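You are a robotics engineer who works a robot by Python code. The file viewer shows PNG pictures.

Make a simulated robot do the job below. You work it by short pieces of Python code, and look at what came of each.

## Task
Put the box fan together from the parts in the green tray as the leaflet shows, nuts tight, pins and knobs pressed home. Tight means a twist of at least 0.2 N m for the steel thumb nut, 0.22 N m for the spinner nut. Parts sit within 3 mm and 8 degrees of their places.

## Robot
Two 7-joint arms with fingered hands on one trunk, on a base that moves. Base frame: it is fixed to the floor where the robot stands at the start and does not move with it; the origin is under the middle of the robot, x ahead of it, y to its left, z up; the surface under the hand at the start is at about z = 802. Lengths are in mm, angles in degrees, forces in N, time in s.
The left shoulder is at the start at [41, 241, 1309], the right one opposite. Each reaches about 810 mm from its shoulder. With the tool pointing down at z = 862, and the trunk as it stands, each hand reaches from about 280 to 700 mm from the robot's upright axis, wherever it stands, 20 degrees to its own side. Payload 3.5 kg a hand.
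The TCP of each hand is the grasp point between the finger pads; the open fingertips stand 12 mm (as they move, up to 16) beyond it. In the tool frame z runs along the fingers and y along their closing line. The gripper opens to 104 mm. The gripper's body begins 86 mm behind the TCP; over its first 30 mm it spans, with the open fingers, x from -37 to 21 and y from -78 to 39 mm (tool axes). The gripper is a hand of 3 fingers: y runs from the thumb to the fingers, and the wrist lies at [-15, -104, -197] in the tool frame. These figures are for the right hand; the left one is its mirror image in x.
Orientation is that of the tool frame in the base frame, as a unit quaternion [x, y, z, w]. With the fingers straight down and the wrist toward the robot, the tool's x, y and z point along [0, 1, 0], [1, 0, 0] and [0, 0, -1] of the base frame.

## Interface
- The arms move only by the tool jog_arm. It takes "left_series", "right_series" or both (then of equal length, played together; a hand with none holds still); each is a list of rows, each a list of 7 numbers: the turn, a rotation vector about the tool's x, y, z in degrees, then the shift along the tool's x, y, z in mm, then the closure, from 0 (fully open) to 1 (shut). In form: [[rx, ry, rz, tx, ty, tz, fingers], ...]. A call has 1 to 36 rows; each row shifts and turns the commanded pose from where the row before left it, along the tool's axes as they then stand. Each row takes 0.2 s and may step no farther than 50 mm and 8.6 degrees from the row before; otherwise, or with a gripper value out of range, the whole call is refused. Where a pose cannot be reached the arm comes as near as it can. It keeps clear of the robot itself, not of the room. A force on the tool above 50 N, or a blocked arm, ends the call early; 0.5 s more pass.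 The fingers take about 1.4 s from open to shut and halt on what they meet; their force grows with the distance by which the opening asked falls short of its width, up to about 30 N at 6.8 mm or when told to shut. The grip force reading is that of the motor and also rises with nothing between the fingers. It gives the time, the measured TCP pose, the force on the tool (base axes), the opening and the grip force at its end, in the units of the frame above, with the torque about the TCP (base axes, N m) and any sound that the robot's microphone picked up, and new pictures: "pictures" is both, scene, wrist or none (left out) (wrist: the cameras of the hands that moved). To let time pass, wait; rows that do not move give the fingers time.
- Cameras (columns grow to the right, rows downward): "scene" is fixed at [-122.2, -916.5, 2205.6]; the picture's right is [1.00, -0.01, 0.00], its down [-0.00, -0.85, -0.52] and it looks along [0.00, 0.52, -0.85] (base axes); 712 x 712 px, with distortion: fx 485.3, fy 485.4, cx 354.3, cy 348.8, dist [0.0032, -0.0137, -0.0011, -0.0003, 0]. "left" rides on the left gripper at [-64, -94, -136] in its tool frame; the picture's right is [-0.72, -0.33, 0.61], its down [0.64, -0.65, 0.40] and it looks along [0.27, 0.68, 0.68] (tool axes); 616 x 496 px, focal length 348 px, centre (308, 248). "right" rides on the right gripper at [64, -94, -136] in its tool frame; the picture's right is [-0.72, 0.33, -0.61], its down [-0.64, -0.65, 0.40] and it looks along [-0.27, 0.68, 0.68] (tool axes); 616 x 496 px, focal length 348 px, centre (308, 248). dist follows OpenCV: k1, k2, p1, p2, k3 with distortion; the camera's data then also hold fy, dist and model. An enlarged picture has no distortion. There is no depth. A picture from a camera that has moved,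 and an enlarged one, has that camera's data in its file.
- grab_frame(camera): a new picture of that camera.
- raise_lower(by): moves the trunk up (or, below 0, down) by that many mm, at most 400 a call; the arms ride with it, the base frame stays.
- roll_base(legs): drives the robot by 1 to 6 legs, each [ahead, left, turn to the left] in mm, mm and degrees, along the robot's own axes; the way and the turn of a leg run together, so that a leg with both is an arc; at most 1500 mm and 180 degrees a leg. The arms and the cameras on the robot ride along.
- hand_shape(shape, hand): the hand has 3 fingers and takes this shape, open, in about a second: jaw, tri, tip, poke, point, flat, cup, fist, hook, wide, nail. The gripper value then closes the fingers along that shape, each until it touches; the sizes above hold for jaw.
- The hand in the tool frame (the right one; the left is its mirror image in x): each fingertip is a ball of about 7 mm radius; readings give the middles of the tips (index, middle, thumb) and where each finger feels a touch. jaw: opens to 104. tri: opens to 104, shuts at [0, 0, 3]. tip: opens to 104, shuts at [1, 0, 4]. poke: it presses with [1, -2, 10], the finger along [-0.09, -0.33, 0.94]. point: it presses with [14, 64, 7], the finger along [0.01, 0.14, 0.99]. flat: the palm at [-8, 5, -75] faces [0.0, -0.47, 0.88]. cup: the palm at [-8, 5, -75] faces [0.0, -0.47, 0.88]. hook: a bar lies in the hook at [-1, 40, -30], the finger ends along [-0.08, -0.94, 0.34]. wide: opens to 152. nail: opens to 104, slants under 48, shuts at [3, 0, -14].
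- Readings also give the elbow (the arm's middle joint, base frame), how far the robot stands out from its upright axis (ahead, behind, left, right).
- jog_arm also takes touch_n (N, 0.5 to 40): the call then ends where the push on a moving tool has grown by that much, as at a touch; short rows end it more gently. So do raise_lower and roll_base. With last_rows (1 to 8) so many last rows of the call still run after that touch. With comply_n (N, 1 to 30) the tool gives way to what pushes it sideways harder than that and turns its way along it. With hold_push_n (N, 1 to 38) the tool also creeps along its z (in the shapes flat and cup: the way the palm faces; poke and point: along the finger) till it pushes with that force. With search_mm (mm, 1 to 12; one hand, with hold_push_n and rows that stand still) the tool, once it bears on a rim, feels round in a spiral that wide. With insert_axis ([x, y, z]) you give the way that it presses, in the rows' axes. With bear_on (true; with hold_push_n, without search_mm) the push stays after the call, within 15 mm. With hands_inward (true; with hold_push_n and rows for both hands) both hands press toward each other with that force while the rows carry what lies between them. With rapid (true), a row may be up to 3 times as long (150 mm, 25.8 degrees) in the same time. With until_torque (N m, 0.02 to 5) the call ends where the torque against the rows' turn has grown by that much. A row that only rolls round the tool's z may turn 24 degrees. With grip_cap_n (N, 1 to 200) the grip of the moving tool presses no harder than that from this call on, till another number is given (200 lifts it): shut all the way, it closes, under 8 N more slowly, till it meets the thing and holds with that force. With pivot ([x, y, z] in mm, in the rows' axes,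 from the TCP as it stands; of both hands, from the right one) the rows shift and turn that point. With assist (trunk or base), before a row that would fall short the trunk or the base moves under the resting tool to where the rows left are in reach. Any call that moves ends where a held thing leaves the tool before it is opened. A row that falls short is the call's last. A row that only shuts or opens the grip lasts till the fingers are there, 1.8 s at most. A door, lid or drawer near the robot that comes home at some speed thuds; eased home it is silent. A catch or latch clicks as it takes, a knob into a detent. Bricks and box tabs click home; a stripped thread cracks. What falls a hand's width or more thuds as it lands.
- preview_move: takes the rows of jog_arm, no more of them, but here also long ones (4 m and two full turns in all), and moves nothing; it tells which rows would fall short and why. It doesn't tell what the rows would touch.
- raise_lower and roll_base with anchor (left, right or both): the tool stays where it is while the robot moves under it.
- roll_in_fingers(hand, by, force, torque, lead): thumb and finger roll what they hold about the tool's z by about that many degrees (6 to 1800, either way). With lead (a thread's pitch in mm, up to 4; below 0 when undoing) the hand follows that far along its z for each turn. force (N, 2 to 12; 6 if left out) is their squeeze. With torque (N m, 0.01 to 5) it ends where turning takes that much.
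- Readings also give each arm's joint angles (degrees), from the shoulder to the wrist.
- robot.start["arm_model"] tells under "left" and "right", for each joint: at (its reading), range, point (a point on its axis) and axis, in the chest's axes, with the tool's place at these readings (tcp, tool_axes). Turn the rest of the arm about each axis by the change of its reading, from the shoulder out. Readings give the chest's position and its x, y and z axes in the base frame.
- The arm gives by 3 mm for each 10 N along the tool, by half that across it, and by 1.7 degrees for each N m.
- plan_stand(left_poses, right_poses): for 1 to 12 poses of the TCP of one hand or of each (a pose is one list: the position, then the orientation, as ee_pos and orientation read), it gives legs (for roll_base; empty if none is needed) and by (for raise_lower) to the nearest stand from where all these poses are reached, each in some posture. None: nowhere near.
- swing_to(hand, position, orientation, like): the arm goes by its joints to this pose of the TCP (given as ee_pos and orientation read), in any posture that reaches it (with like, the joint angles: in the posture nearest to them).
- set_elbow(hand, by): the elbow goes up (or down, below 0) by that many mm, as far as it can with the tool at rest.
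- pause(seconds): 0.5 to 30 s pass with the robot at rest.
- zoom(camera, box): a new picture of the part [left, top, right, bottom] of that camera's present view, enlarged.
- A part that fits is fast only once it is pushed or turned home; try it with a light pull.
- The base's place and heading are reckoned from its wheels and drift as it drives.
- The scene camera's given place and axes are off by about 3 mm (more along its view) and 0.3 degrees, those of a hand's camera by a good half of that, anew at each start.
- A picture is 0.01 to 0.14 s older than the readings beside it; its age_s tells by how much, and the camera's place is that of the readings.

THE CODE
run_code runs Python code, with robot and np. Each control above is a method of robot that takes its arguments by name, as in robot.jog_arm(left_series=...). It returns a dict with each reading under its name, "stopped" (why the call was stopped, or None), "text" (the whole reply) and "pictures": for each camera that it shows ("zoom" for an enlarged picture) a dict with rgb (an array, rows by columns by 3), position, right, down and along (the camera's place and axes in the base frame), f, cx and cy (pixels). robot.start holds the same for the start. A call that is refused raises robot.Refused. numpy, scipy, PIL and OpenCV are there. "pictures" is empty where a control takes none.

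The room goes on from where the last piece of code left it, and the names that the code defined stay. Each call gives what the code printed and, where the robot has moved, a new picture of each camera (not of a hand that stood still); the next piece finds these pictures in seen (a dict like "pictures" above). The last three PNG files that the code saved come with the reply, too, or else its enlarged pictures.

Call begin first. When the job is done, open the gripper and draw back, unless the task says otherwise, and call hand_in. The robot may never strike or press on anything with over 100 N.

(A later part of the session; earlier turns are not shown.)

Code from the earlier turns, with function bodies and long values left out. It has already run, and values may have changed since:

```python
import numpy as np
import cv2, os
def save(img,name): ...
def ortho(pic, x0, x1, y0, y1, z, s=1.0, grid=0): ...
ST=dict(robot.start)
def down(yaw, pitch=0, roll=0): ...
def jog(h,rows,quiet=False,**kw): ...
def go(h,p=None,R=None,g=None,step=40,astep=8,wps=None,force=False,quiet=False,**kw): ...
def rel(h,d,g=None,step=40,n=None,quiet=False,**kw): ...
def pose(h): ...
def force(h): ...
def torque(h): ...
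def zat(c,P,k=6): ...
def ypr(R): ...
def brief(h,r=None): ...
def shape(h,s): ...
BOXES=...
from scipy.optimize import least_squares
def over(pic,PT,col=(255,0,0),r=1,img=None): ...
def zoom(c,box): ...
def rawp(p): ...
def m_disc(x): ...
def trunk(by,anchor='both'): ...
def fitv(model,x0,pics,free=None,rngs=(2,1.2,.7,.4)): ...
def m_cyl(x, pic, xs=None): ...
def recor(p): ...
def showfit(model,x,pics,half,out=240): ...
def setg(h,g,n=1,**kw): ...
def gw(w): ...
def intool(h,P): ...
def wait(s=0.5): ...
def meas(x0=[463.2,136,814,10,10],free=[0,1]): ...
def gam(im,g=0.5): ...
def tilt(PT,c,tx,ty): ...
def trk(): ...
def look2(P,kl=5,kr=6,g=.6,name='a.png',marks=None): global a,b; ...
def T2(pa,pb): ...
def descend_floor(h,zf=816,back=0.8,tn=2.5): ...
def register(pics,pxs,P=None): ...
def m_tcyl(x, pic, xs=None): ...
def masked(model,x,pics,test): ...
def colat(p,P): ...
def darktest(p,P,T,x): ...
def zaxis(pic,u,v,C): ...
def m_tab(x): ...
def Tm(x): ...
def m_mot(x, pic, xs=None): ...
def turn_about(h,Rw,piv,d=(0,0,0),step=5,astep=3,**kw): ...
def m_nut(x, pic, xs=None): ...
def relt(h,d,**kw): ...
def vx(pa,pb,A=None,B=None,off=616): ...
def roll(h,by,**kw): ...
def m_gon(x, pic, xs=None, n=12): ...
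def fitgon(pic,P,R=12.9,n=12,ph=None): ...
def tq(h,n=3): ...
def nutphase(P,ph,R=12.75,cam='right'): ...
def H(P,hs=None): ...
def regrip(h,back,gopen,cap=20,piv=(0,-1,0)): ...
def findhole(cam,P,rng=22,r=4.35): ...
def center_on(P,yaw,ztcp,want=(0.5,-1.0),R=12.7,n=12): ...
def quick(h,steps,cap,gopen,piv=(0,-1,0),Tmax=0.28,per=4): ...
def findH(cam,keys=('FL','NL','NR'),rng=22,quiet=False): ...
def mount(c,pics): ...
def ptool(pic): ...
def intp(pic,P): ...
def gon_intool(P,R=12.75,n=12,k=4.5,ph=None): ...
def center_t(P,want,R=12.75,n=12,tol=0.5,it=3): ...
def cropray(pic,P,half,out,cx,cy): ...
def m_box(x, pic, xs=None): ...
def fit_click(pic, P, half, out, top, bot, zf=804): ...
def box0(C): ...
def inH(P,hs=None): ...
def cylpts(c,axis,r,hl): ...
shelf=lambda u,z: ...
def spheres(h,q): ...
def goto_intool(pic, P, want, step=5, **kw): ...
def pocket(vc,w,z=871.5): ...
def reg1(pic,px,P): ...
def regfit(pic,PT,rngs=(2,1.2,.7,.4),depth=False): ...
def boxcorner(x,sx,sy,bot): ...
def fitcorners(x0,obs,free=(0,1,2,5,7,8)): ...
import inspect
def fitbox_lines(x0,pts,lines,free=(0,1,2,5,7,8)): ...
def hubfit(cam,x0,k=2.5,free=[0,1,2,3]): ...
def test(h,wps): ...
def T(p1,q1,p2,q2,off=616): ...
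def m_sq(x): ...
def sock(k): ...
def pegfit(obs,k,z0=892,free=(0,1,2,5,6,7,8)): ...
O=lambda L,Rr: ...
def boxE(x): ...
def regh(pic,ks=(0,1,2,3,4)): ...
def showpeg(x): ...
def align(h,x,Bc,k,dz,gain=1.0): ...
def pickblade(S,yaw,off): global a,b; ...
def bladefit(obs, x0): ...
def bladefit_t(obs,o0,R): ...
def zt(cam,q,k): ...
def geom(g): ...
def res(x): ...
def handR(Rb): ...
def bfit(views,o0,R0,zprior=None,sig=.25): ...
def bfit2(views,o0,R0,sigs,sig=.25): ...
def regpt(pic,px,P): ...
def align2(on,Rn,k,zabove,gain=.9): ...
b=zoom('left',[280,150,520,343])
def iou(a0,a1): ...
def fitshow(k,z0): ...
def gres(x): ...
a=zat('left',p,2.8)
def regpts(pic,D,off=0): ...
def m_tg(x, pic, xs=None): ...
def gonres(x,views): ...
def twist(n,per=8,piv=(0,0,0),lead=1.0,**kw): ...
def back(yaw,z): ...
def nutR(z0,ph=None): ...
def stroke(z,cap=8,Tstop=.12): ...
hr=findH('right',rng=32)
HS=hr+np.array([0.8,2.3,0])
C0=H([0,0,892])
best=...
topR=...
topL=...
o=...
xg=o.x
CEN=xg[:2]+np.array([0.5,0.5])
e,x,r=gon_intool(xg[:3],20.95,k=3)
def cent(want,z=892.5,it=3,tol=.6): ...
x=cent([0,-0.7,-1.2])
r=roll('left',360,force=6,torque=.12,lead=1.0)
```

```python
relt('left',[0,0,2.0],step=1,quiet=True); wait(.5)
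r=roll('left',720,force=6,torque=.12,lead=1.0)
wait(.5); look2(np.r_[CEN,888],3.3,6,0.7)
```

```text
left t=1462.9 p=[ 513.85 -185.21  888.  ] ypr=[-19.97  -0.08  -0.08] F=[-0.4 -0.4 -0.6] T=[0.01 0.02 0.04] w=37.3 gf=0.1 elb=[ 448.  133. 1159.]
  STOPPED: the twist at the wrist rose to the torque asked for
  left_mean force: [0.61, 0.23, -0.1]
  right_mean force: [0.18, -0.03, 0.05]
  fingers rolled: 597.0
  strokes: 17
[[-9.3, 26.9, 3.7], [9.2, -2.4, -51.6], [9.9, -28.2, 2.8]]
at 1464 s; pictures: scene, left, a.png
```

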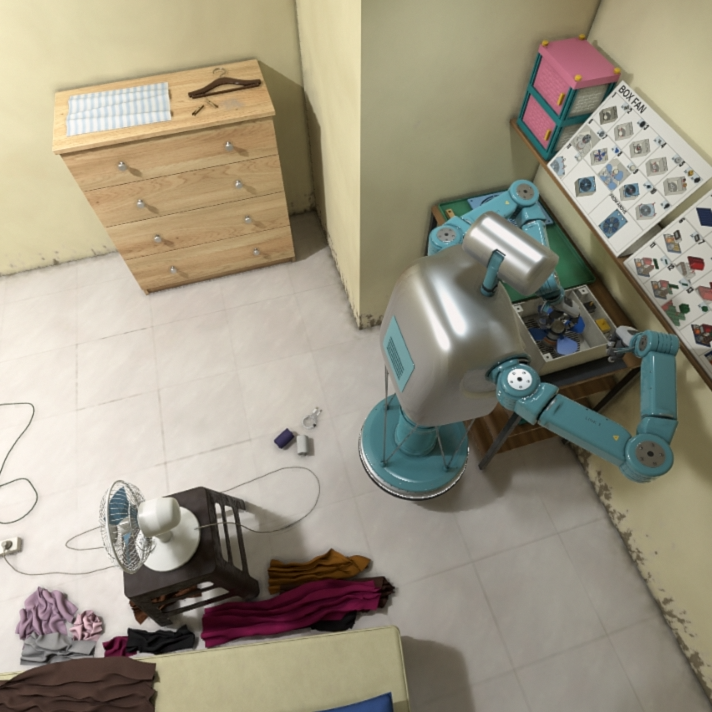

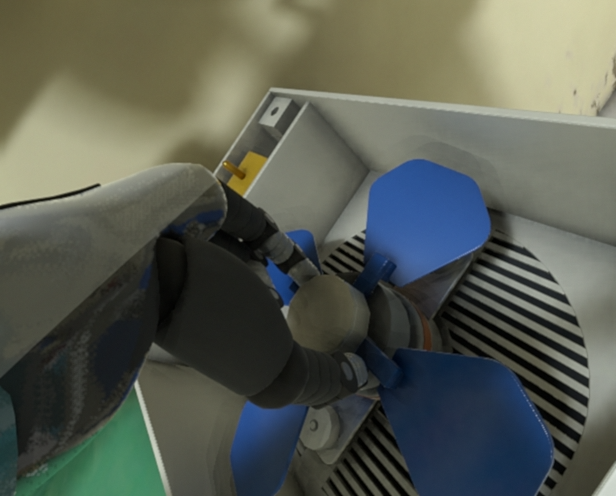

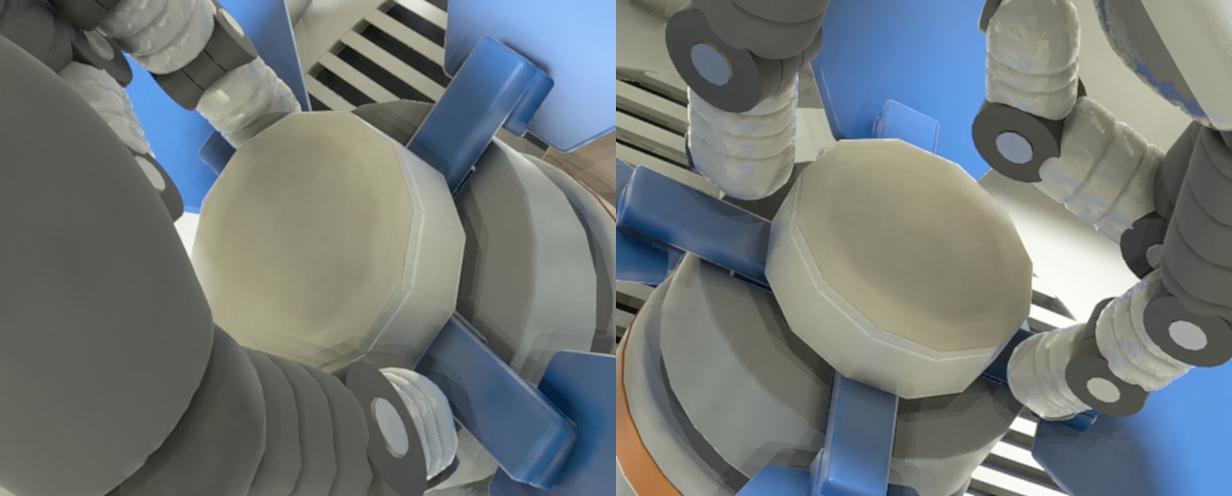

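```python
setg('left',0.42); rel('left',[0,0,25],step=4,touch_n=4,quiet=True); rel('left',[15,25,25],step=10,quiet=True); wait(.5)
hr=findH('right',rng=20); 
look2(np.r_[CEN,878],2.6,4.2,0.7)
oa=ortho(a,CEN[0]-55,CEN[0]+55,CEN[1]-55,CEN[1]+55,874.5,5.5); ob_=ortho(b,CEN[0]-55,CEN[0]+55,CEN[1]-55,CEN[1]+55,874.5,5.5)
save(np.hstack([gam(oa,.7),gam(ob_,.7)]),'b.png')
```

```text
w 63.2 gf 0.1 tips [[-0.1, 36.8, 4.2], [9.0, -4.3, -47.0], [0.5, -38.0, 3.2]] {'left_mean force': [-0.12, 0.06, 0.33], 'right_mean force': [0.06, -0.03, -0.13]}
right FL [657.45 -89.18 896.7 ] 0.96 0.09
right NL [413.27 -92.84 896.7 ] 0.97 0.09
right NR [ 415.92 -286.87  896.7 ] 0.96 0.03
right [ 511.9  -188.64    0.8 ] 0.83
at 1469 s; pictures: scene, left, a.png, b.png
```

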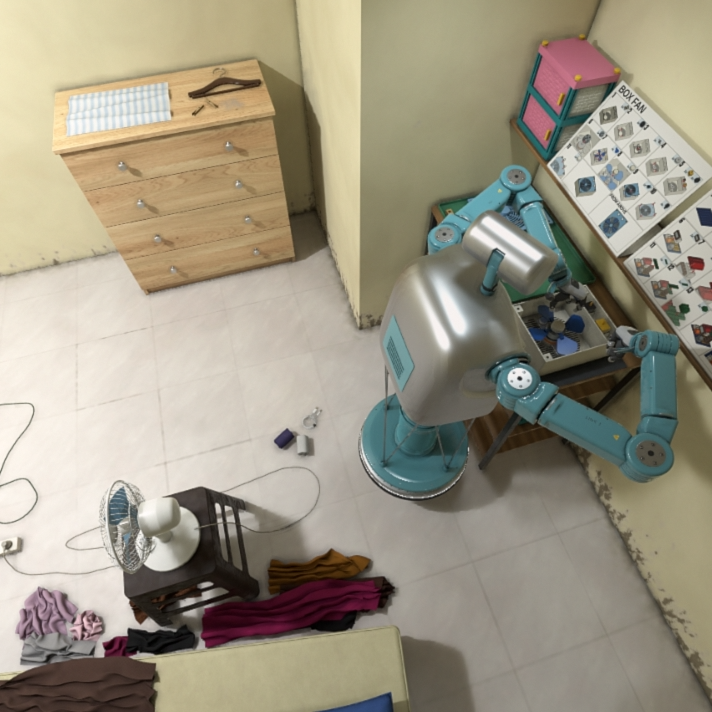

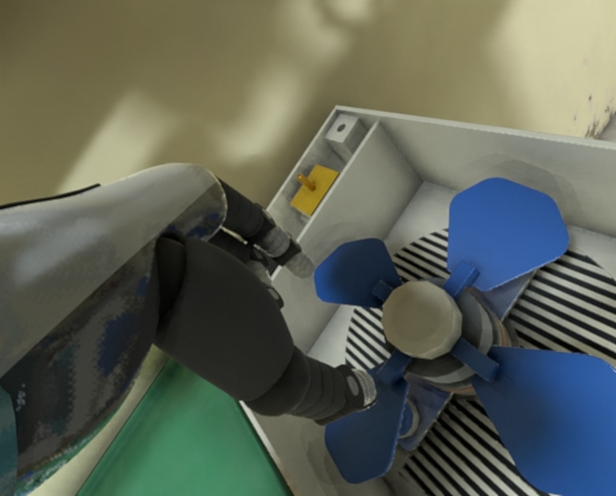

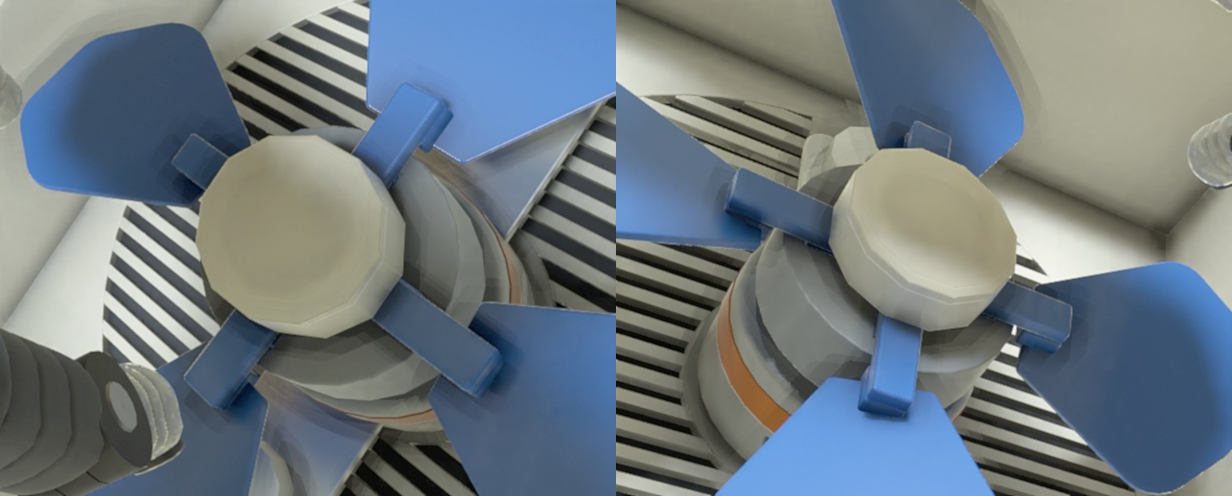

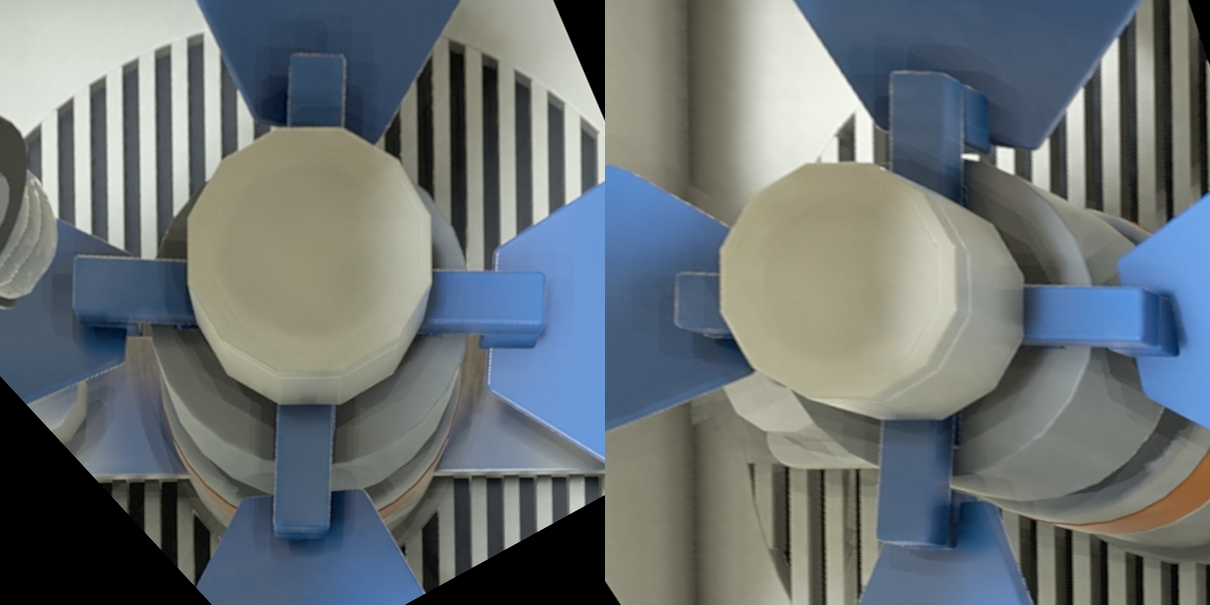

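```python
shape('left','tri'); setg('left',0.48)
go('left',(CEN[0]+.7,CEN[1]-.7,908),down(0),step=10,quiet=True); wait(.5)
e,x,r=gon_intool(np.r_[CEN,889.7],20.95,k=3); print(e,x,r)
go('left',(CEN[0]+.7,CEN[1]-.7,890),down(0),step=2,touch_n=3,quiet=True); wait(.5)
for k in range(2):
    pic=zat('left',np.r_[CEN,889.7],3); x,r=fitv(m_gon,[*x[:2],889.7,20.95,15],[pic],[0,1,4],rngs=(2,1.2,.6,.4)); e=intp(pic,x[:3]); print(e,x,r,pose('left')[0])
    d=e-np.array([0,-0.8,0]); d[2]=0
    if np.linalg.norm(d)<.7: break
    relt('left',d*.8,step=1,quiet=True); wait(.5)
save(over(pic,m_gon(x,pic),img=gam(pic['rgb'],.7),r=.8),'a.png')
```

```text
left t=1469.5 p=[ 528.88 -158.94  940.2 ] ypr=[-20.13  -0.08  -0.08] F=[ 0.2  0.  -0.9] T=[-0.03 -0.03  0.  ] w=93.7 gf=0.1 elb=[ 428.  167. 1193.]
[[-7.6, 59.6, 3.0], [8.4, 55.3, 3.8], [0.1, -58.8, 2.5]]
w 53.5 gf 0.0 tips [[-9.3, 33.5, 4.2], [9.4, 34.6, 4.7], [0.1, -32.4, 2.7]] {'left_mean force': [-0.01, 0.25, -0.05], 'right_mean force': [0.17, 0.22, 0.1]}
[ 1.47 -2.12 13.77] [ 513.43 -183.72  889.7    21.4    15.07] 0.02604056912644899
[-0.97 -1.17 -1.12] [ 513.66 -184.75  889.7    20.95   14.98] 0.07360387005786191 [ 513.58 -183.26  889.5 ]
[ 0.39 -0.17 -0.19] [ 514.67 -184.69  889.7    20.95   14.73] 0.13931183089542898 [ 513.77 -184.04  889.3 ]
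at 1477 s; pictures: scene, left, a.png
```

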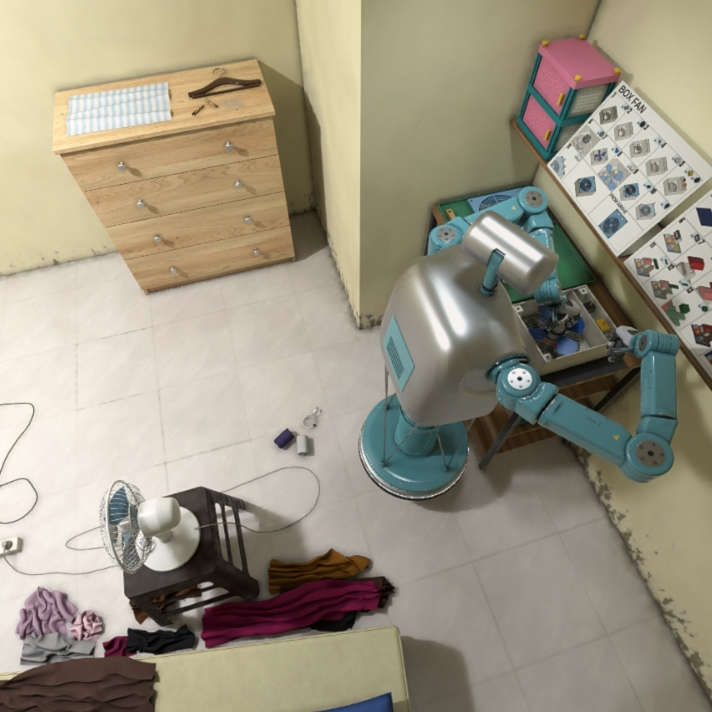

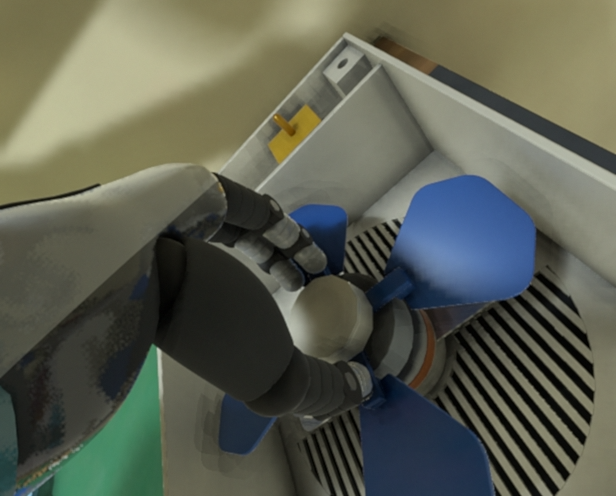

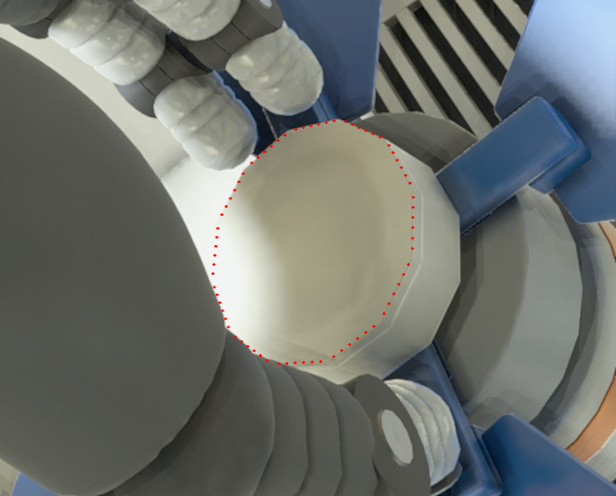

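```python
setg('left',1.0,grip_cap_n=8); wait(.5)
setg('left',1.0,grip_cap_n=14); wait(.5); print(ST['left_mean force'])
tp=[np.array(t) for t in ST['left_touch'] if t is not None]; print(tp)
if len(tp)==3:
    for k in range(12):
        r=twist(2,per=4,piv=(0,-1.2,0),lead=1.0)
        if r['stopped'] or torque('left')[2]>.29 or np.linalg.norm(force('left')[:2])>5.5: break
    Ts=[]
    for k in range(2):
        jog('left',[[0,0,0,0,0,0,1.0]],quiet=True); Ts.append(torque('left')[2])
    print(Ts, ST['left_fingertips'])
look2(np.r_[CEN,882],2.6,4.2,0.7)
```

```text
w 36.1 gf 5.7 tips [[-8.9, 23.5, 4.3], [9.4, 22.9, 2.8], [0.4, -27.1, 3.1]] {'left_mean force': [-0.11, -0.13, 0.19], 'left_touch': [[-7.1, 18.6, 1.6], [6.9, 18.1, 0.8], [-2.0, -23.7, 5.6]], 'right_mean force': [0.19, -0.11, -0.02]}
w 32.5 gf 13.5 tips [[-8.5, 22.0, 4.4], [9.2, 21.3, 4.4], [0.2, -26.3, 3.2]] {'left_mean force': [0.26, 0.68, 0.1], 'left_touch': [[-8.1, 18.3, 1.9], [6.6, 17.7, 2.0], [-2.1, -22.8, 2.9]], 'right_mean force': [-0.01, -0.16, -0.07]}
[-0.05, 0.6, 0.38]
[array([-7.7, 18.2,  2.8]), array([ 7. , 17.4,  2.6]), array([ -1.1, -22. ,   3.4])]
yaw -7.9 p [ 513.5 -182.4  888.9] Tz 0.150 F [0.9 3.6 0.5] w 32.3 gf 13.9 None [[-7.3, 19.0, 3.3], [7.0, 17.2, 1.9], [-3.9, -22.0, 2.7]]
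yaw -15.1 p [ 514.5 -182.5  888.8] Tz 0.270 F [ 1.1  4.4 -0.8] w 31.3 gf 13.7 None [[-7.7, 18.8, 3.5], [6.4, 16.4, 1.9], [-4.3, -23.3, 3.3]]
yaw -23.1 p [ 514.3 -182.9  887.9] Tz 0.240 F [2.3 4.3 0.3] w 31.0 gf 13.8 None [[-8.0, 17.8, 2.6], [7.3, 15.0, 3.1], [-1.2, -21.3, 0.7]]
yaw -31.3 p [ 515.8 -181.5  887.5] Tz 0.280 F [3.  5.5 0.4] w 30.5 gf 13.8 None [[-8.9, 19.6, 3.4], [7.2, 15.3, 1.7], [-0.5, -21.2, 1.1]]
[np.float64(0.26000000000000006), np.float64(0.2700000000000001)] [[-9.4, 22.9, 4.0], [9.4, 18.6, 3.1], [1.3, -24.6, 3.3]]
at 1485 s; pictures: scene, left, a.png
```

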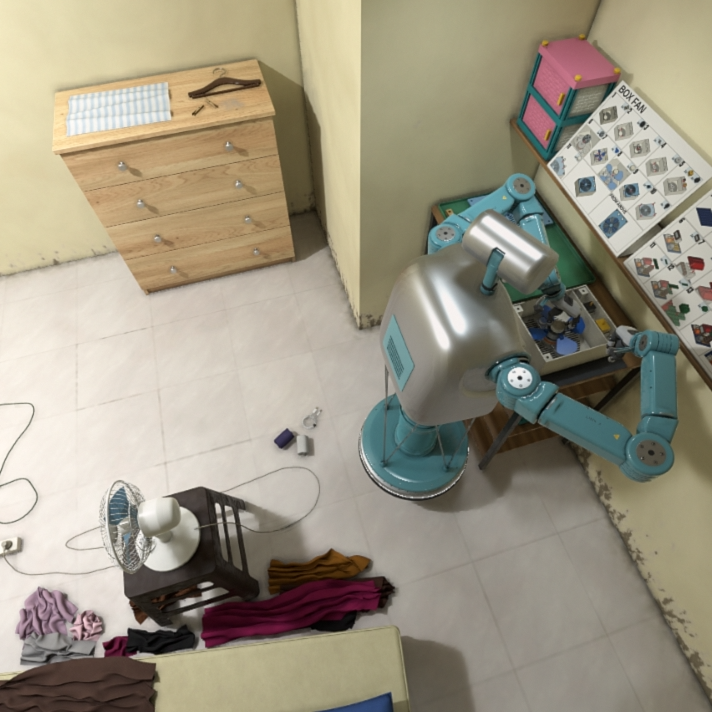

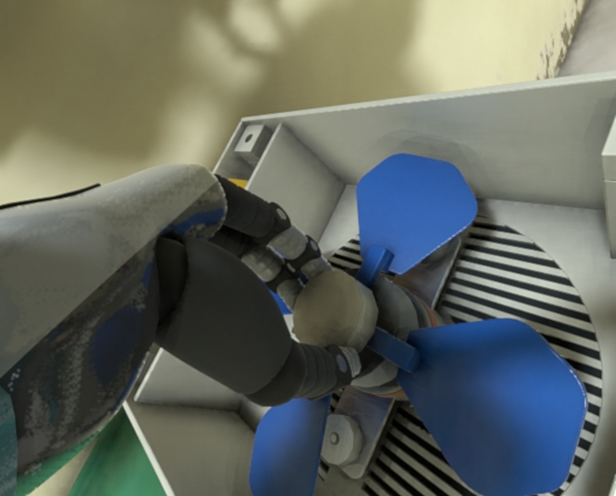

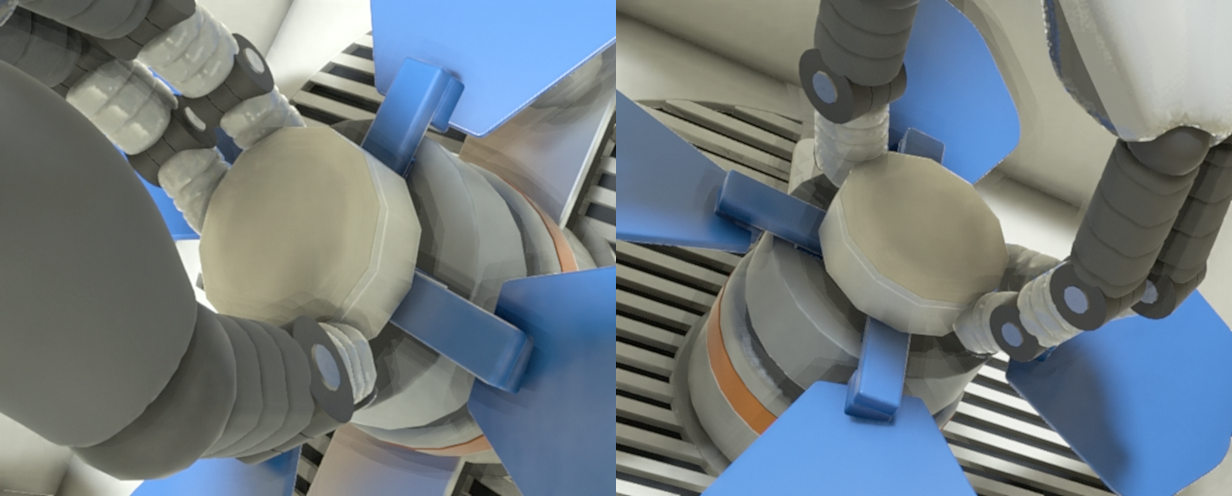

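```python
for k in range(3):
    F=force('left')
    if np.linalg.norm(F[:2])>3: rel('left',[F[0]*.2,F[1]*.2,0],step=1,quiet=True)
    r=twist(2,per=4,piv=(-1.5,-2,0),lead=1.0)
    if r['stopped'] or torque('left')[2]>.315 or np.linalg.norm(force('left')[:2])>6: break
Ts=[]
for k in range(2):
    jog('left',[[0,0,0,0,0,0,1.0]],quiet=True); Ts.append(torque('left')[2])
print(Ts, ST['left_fingertips'])
b0=zat('right',np.r_[CEN,885],6)
setg('left',0.45); wait(.5); print(torque('left'))
rel('left',[0,0,25],step=4,touch_n=4,quiet=True); rel('left',[15,25,25],step=10,quiet=True); wait(.5)
hr=findH('right',rng=20); HS=hr+np.array([0.8,2.3,0]); CEN=HS[:2]+[0,1]
look2(np.r_[CEN,878],2.6,4.2,0.7)
oa=ortho(a,CEN[0]-55,CEN[0]+55,CEN[1]-55,CEN[1]+55,874.5,5.5); ob_=ortho(b,CEN[0]-55,CEN[0]+55,CEN[1]-55,CEN[1]+55,874.5,5.5)
save(np.hstack([gam(oa,.7),gam(ob_,.7)]),'b.png')
```

```text
yaw -39.1 p [ 517.2 -182.   888.1] Tz 0.300 F [2.8 4.4 0.3] w 30.3 gf 13.9 None [[-8.7, 18.7, 3.0], [6.3, 15.8, 4.6], [-2.2, -21.2, 2.4]]
yaw -47.3 p [ 517.1 -181.8  888.2] Tz 0.330 F [3.3 2.1 0.2] w 31.0 gf 14.2 None [[-7.7, 20.0, 2.7], [5.6, 14.8, 3.6], [-1.6, -19.8, 2.0]]
[np.float64(0.31000000000000005), np.float64(0.32000000000000006)] [[-7.9, 24.5, 3.4], [8.7, 19.4, 2.8], [-0.5, -25.3, 3.2]]
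w 57.6 gf 0.0 tips [[-8.4, 35.5, 3.7], [8.7, 35.8, 4.4], [0.1, -37.1, 2.3]] {'left_mean force': [1.1, 1.59, -1.01], 'right_mean force': [-0.01, 0.16, 0.02]}
[ 0.    0.01 -0.03]
right FL [672.3  -69.35 896.7 ] 0.6 0.11
right NL [412.61 -89.83 896.7 ] 0.97 0.09
right NR [ 415.15 -285.29  896.7 ] 0.95 0.04
right [ 511.57 -186.29    0.74] 0.04
at 1495 s; pictures: scene, left, a.png, b.png
```

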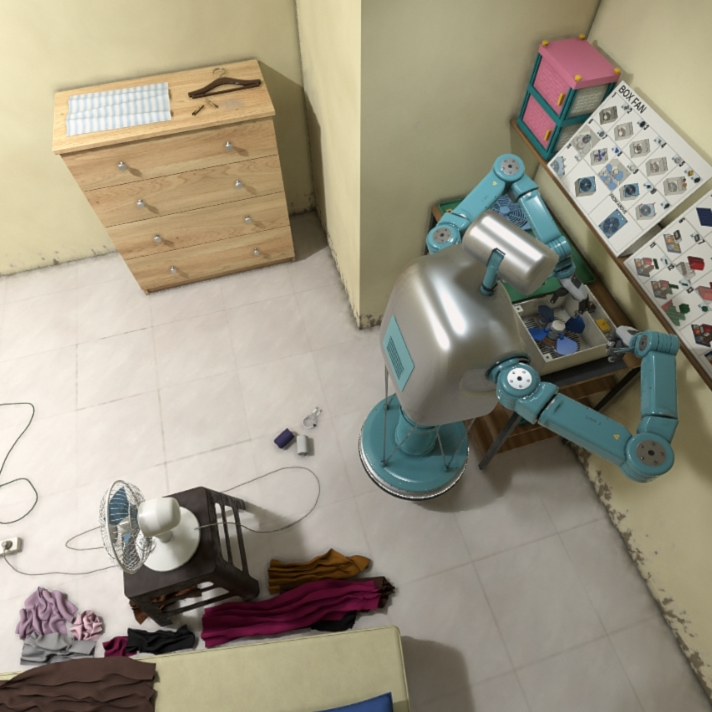

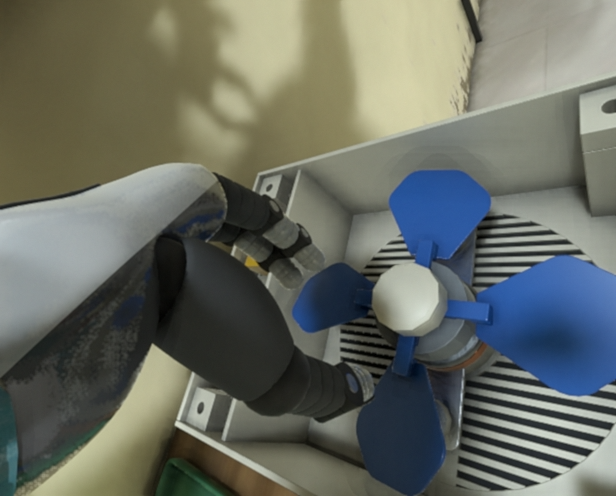

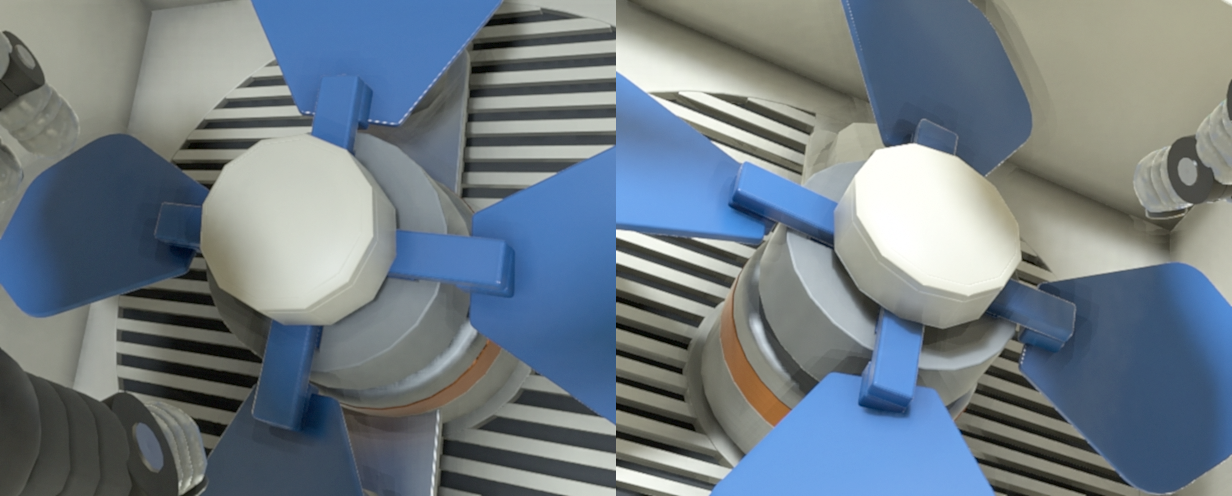

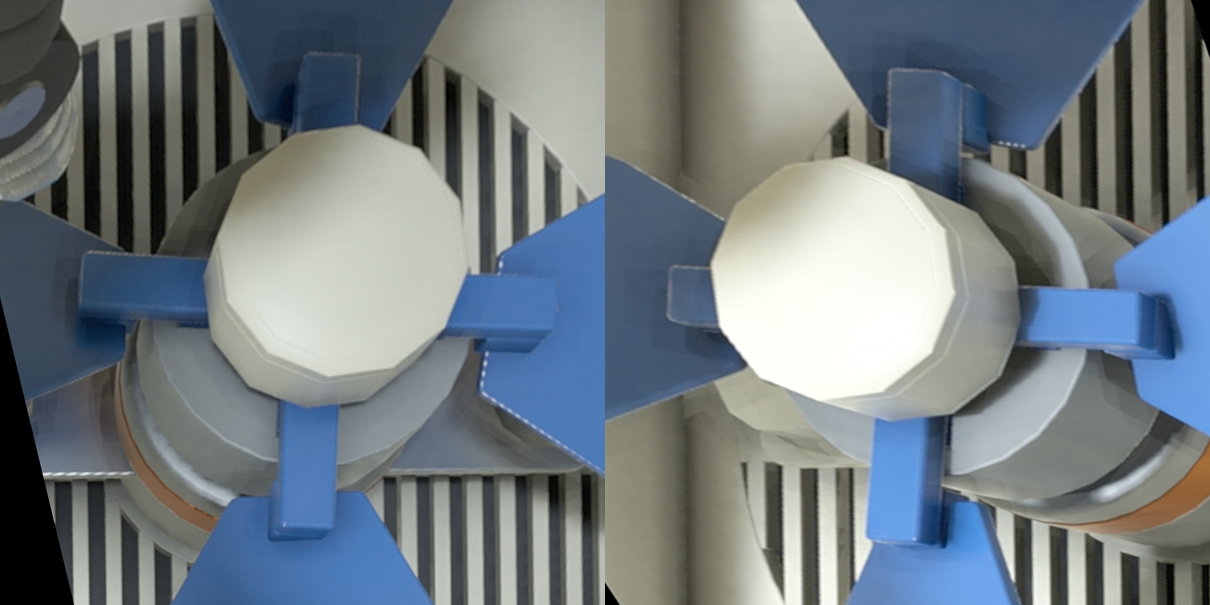

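```python
def nutph():
    pic=zat('right',np.r_[CEN,889.7],7); best=None
    for p0 in(0,7.5,15,22.5):
        y,e=fitv(m_gon,[hr[0],hr[1]+1,889.7,20.95,p0],[pic],[0,1,4],rngs=(2.5,1.5,.8,.4,.3))
        if best is None or e<best[1]: best=(y,e)
    print('nut',best[0].round(2),'phase',round(best[0][4]%30,2),round(best[1],3)); return best[0]
n0=nutph()
def orthoR():
    pic=zat('right',np.r_[CEN+[-12,-12],874.5],5); return cv2.cvtColor(ortho(pic,CEN[0]-60,CEN[0]+30,CEN[1]-60,CEN[1]+30,874.5,8),cv2.COLOR_RGB2BGR).astype(np.float32)
O0=orthoR()
def opx(du,dv): return int((30-du)*8),int((30-dv)*8)   # row,col
PT=[opx(-44,1),opx(-3,-43)]
def heading():
    O1=orthoR(); D=[]
    for r0,c0 in PT:
        T_=O0[r0-55:r0+55,c0-55:c0+55]; S_=O1[max(0,r0-105):r0+105,max(0,c0-105):c0+105]
        m=cv2.matchTemplate(S_,T_,cv2.TM_CCOEFF_NORMED); i,j=np.unravel_index(m.argmax(),m.shape)
        D.append(-np.array([i+max(0,r0-105)-(r0-55),j+max(0,c0-105)-(c0-55)])/8); 
    v0=np.array([41.,-44]); v1=v0+D[1]-D[0]; an=np.degrees(np.arctan2(v1[1],v1[0])-np.arctan2(v0[1],v0[0])); print('moves',np.round(D,1).tolist(),'turn',round(an,1)); return an
shape('left','tip'); setg('left',0.3)
c=np.array([514.0,-182.6])
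go('left',(c[0]+.7,c[1]-.7,910),down(-48),step=10,quiet=True); wait(.5)
e,x,r=gon_intool(np.r_[c,889.7],20.95,k=3); print(e,x,r)
save(cv2.cvtColor(O0.astype(np.uint8),cv2.COLOR_BGR2RGB),'a.png')
```

```text
nut [ 511.3  -183.31  889.7    20.95   23.03] phase 23.03 0.113
left t=1495.8 p=[ 528.89 -159.25  940.  ] ypr=[-47.85  -0.     0.  ] F=[-0.5 -0.3 -0.3] T=[0.01 0.03 0.02] w=92.8 gf=0.0 elb=[ 410.  188. 1220.]
[[-1.3, 58.3, 1.6], [9.6, -3.7, -42.8], [-1.0, -59.4, 2.8]]
w 71.6 gf 0.1 tips [[0.5, 40.2, 3.8], [8.7, -4.3, -48.1], [-0.3, -43.5, 3.0]] {'left_mean force': [0.1, 0.11, 0.01], 'right_mean force': [-0.18, 0.24, 0.28]}
[-3.71 -0.65 17.04] [ 515.78 -185.48  889.7    21.43   23.25] 0.02268317102836019
at 1499 s; pictures: scene, left, a.png
```

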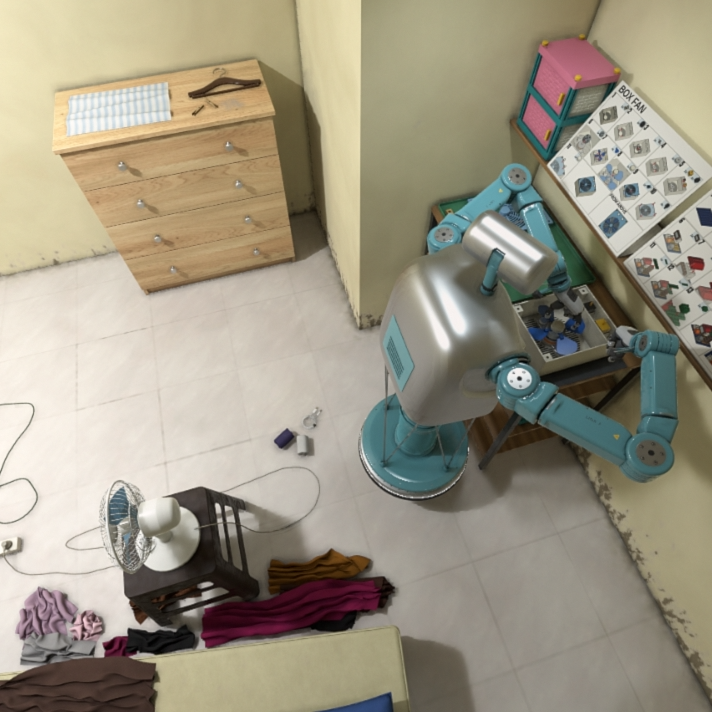

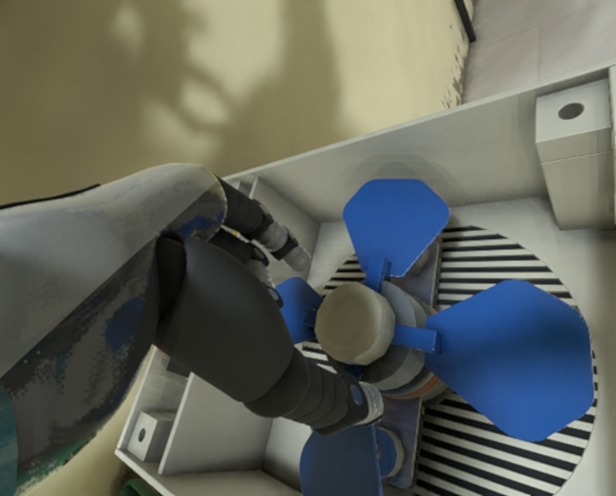

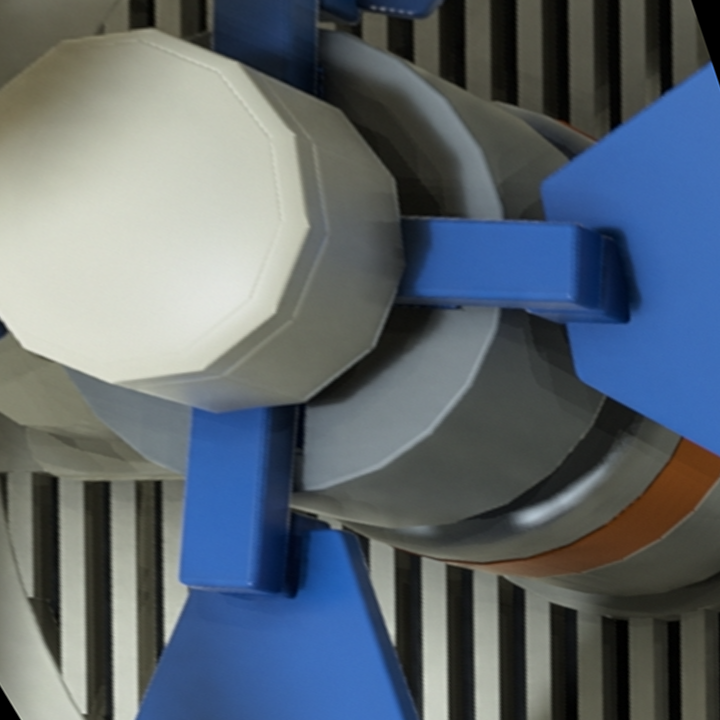

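```python
pic=zat('left',np.r_[c,889.7],3); e=intp(pic,x[:3]); print(e,pose('left')[0])
relt('left',[e[0]-0.3,(e[1]+1.2)*.5,0],step=2,quiet=True); wait(.5)
p=pose('left')[0]
r=rel('left',[0,0,866.5-p[2]],step=3,touch_n=2.5); wait(.5)
look2(np.r_[CEN,872],2.2,4.2,0.7)
```

```text
[-2.37  1.48 20.5 ] [ 515.81 -183.48  909.3 ]
left t=1504.1 p=[ 515.17 -185.69  868.4 ] ypr=[-47.85  -0.     0.  ] F=[ 0.4  0.2 -0.5] T=[0. 0. 0.] w=73.8 gf=0.0 elb=[ 434.  164. 1168.]
  STOPPED: stopped in row 15 (left hand): the force on the tool changed by as much as was asked; the commanded pose now lies on the row's line, as far along as the tool got
  left_touch: [None, [13.4, 10.8, -24.7], None]
  stopped in row 15 (left hand): the force on the tool changed by as much as was asked; the commanded pose now lies on the row's line, as far along as the tool got
at 1505 s; pictures: scene, left, a.png
```

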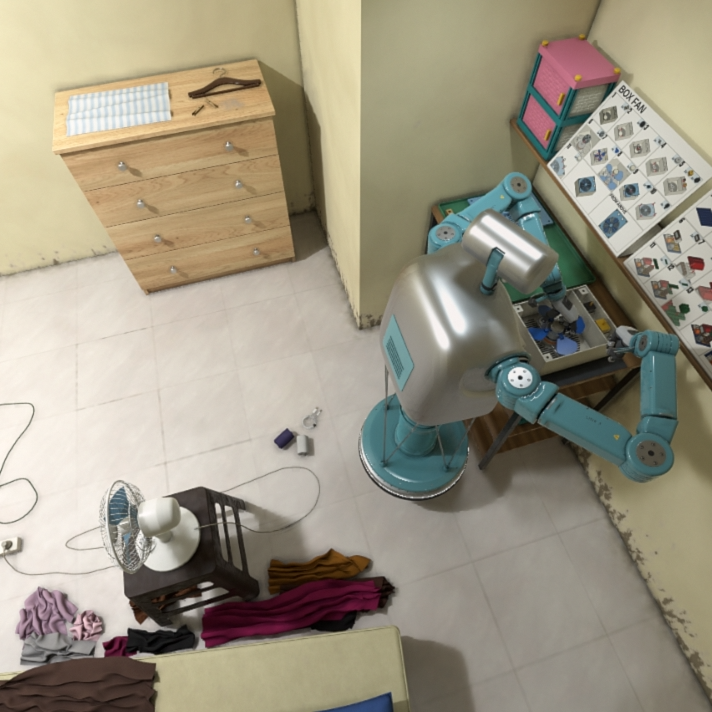

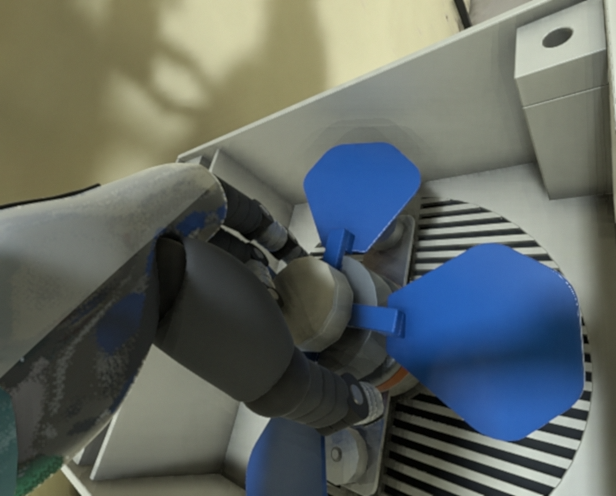

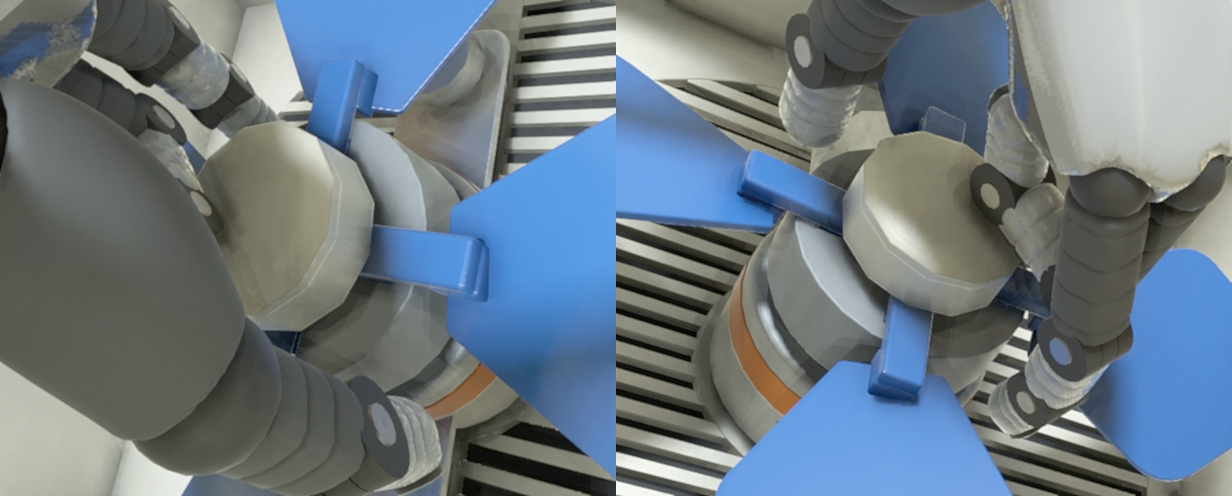

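```python
rel('left',[0,0,1.0],step=1,quiet=True)
setg('left',1.0,grip_cap_n=7); wait(.5)
setg('left',1.0,grip_cap_n=12); wait(.5)
tp=ST['left_touch']; print(ST['left_mean force'],ST['left_grip_width']); an=heading()
if tp[0] is not None and tp[2] is not None and ST['left_grip_width']>50:
    yc=(tp[0][1]+tp[2][1])/2
    for k in range(8):
        r=twist(1,per=-2,piv=(0,yc,0),lead=0); an=heading()
        if r['stopped'] or an>2.8 or abs(torque('left')[2])>.33 or np.linalg.norm(force('left')[:2])>5.5: break
look2(np.r_[CEN,872],2.2,4.2,0.7)
```

```text
w 54.6 gf 7.2 tips [[0.2, 33.6, 3.9], [8.9, -3.2, -51.2], [0.4, -35.5, 2.7]] {'left_mean force': [0.42, -0.41, 0.36], 'left_touch': [[-0.6, 29.7, 3.9], None, [-1.3, -29.7, 3.4]], 'right_mean force': [-0.17, 0.14, 0.03]}
w 52.9 gf 11.9 tips [[0.2, 33.6, 3.9], [9.3, -2.3, -58.3], [0.2, -34.6, 2.5]] {'left_mean force': [1.01, -0.63, 0.14], 'left_touch': [[0.6, 29.1, 4.0], None, [0.5, -29.5, 3.3]], 'right_mean force': [0.17, -0.26, 0.01]}
[0.53, -0.23, -0.19] 52.9
moves [[0.1, -0.4], [0.2, 0.0]] turn 0.3
yaw -46.4 p [ 514.9 -184.3  869.5] Tz -0.090 F [ 0.4 -0.9  0.8] w 53.0 gf 11.7 None [[0.7, 28.8, 3.7], None, [-0.6, -29.8, 3.5]]
moves [[0.0, -0.4], [0.2, 0.0]] turn 0.4
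yaw -44.6 p [ 513.6 -185.   868.7] Tz -0.160 F [ 1.4 -1.2 -0.2] w 53.0 gf 12.2 None [[-0.4, 29.5, 4.1], None, [1.4, -31.0, 3.4]]
moves [[0.0, -0.5], [0.4, 0.0]] turn 0.6
yaw -42.4 p [ 513.3 -185.3  868.6] Tz -0.220 F [-1.2  0.2  0.3] w 52.6 gf 12.5 None [[-1.3, 29.2, 4.6], None, [2.3, -31.2, 2.5]]
moves [[0.0, -0.6], [0.4, 0.0]] turn 0.7
yaw -40.5 p [ 515.1 -184.7  869. ] Tz -0.340 F [0.9 1.2 0.1] w 52.7 gf 11.8 None [[-2.0, 28.1, 3.6], None, [1.8, -31.2, 3.0]]
moves [[0.1, -0.9], [0.6, -0.2]] turn 0.8
at 1511 s; pictures: scene, left, a.png
```

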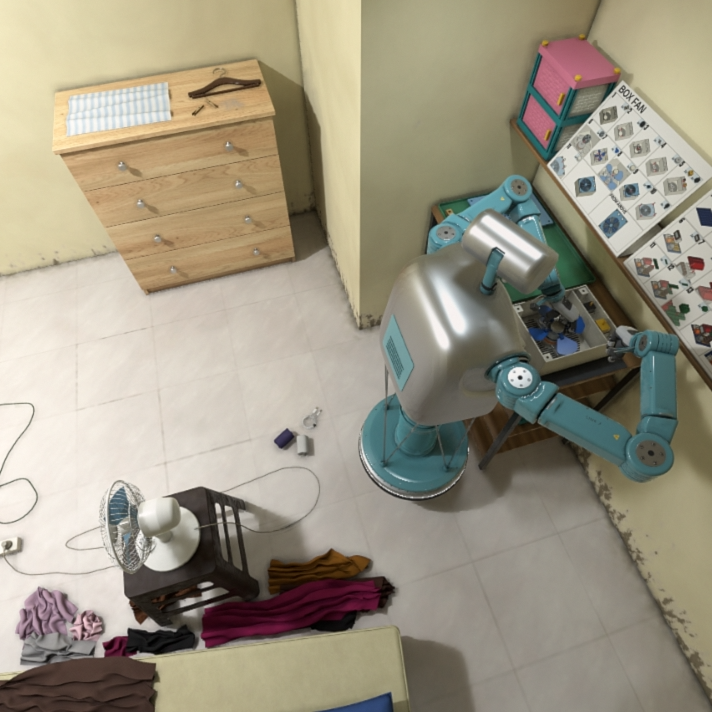

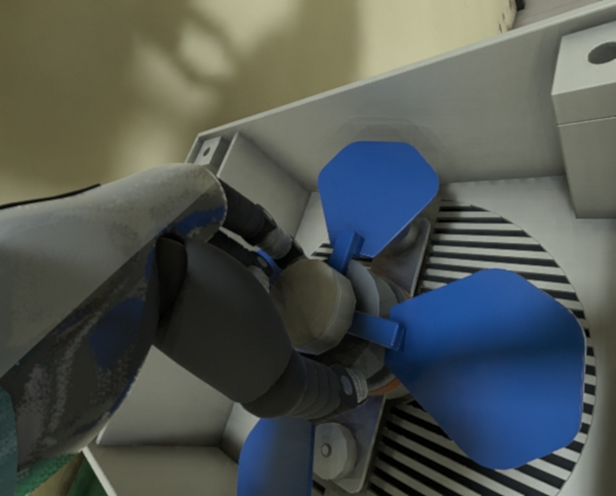

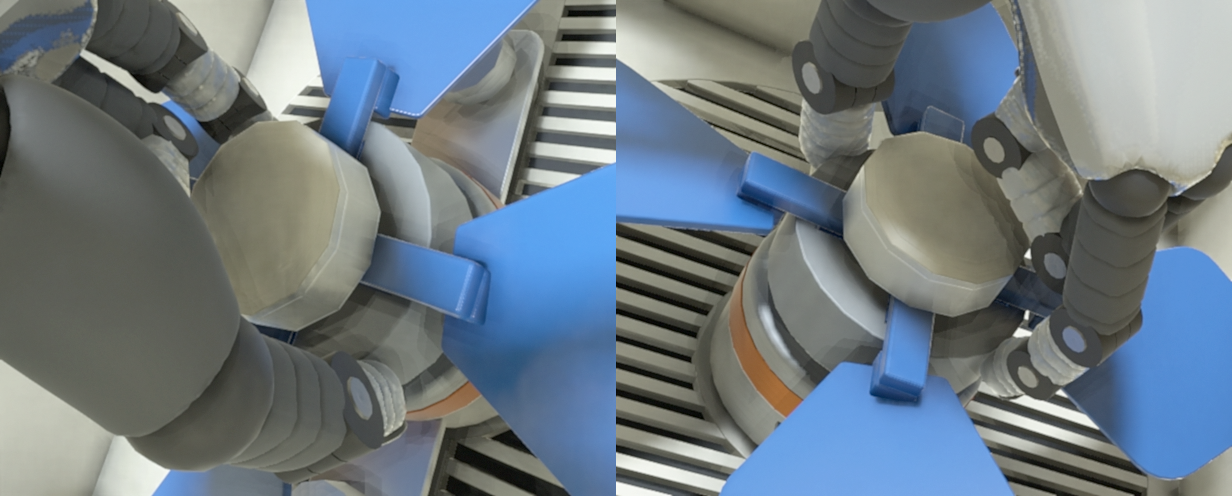

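```python
r=wait(.5)
print(brief(r) if r is not None else None)
import inspect
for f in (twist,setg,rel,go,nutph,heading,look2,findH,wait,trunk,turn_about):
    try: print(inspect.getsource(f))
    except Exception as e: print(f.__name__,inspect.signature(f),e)
print(pose('left'),ST['left_grip_width'])
```

```text
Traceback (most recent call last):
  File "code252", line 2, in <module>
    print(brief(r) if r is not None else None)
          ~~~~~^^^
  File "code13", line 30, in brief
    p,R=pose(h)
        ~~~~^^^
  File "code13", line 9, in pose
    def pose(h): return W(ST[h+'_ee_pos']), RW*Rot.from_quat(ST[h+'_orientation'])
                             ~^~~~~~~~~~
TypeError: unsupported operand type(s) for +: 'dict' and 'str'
at 1511 s; pictures: scene
```

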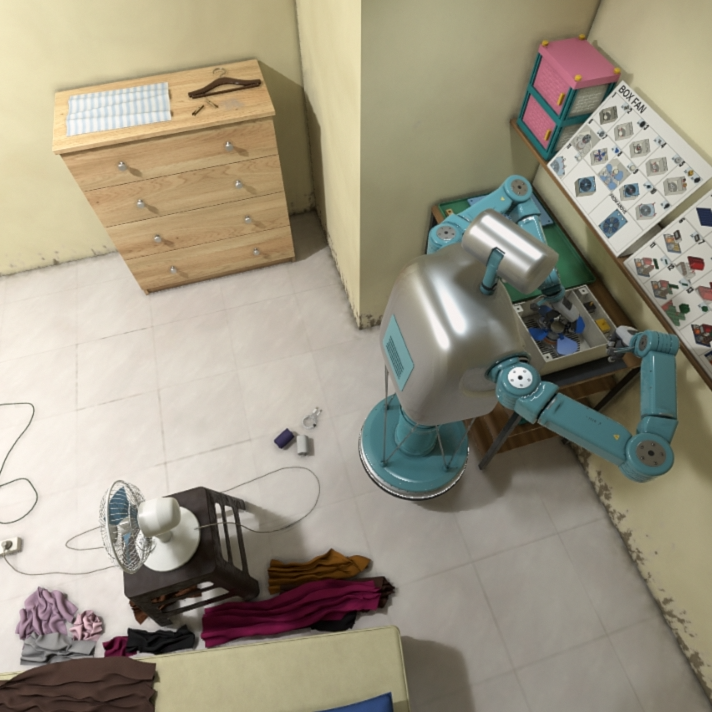

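```python
print(pose('left')[0],ypr(pose('left')[1]),ST['left_grip_width'],force('left'),torque('left'))
```

```text
[ 515.04 -184.72  869.  ] [-40.5    0.06   0.1 ] 52.5 [ 0.41  0.71 -0.7 ] [-0.01  0.   -0.34]
at 1511 s; pictures: none, as the robot has not moved
```

```python
for i in range(5):
    twist(1,per=1.5,lead=0)
    if abs(torque('left')[2])<0.06: break
print(ST['left_fingertips'])
```

```text
yaw -42.1 p [ 515.5 -184.3  869. ] Tz -0.300 F [ 1.3  2.4 -0.6] w 52.5 gf 12.4 None [[-1.3, 28.3, 4.3], None, [-0.1, -30.8, 2.7]]
yaw -43.6 p [ 515.3 -184.5  869. ] Tz -0.330 F [1.4 3.  0.5] w 52.3 gf 12.2 None [[-0.7, 28.3, 3.7], None, [-1.6, -31.4, 3.0]]
yaw -45.1 p [ 515.5 -184.3  869. ] Tz -0.290 F [2.  2.4 0. ] w 51.9 gf 12.2 None [[1.0, 27.8, 3.4], None, [-1.9, -30.8, 3.3]]
yaw -46.7 p [ 515.3 -184.3  869. ] Tz -0.240 F [ 2.9  1.7 -0.5] w 52.0 gf 12.3 None [[1.3, 28.6, 4.6], None, [-2.5, -31.6, 3.0]]
yaw -47.7 p [ 515.6 -184.3  868.8] Tz -0.070 F [1.2 2.7 1.7] w 52.0 gf 11.6 None [[1.0, 27.8, 3.7], None, [-2.2, -30.8, 3.3]]
[[1.1, 33.7, 4.2], [9.3, -2.3, -58.3], [-0.7, -35.8, 2.9]]
at 1514 s; pictures: scene, left
```

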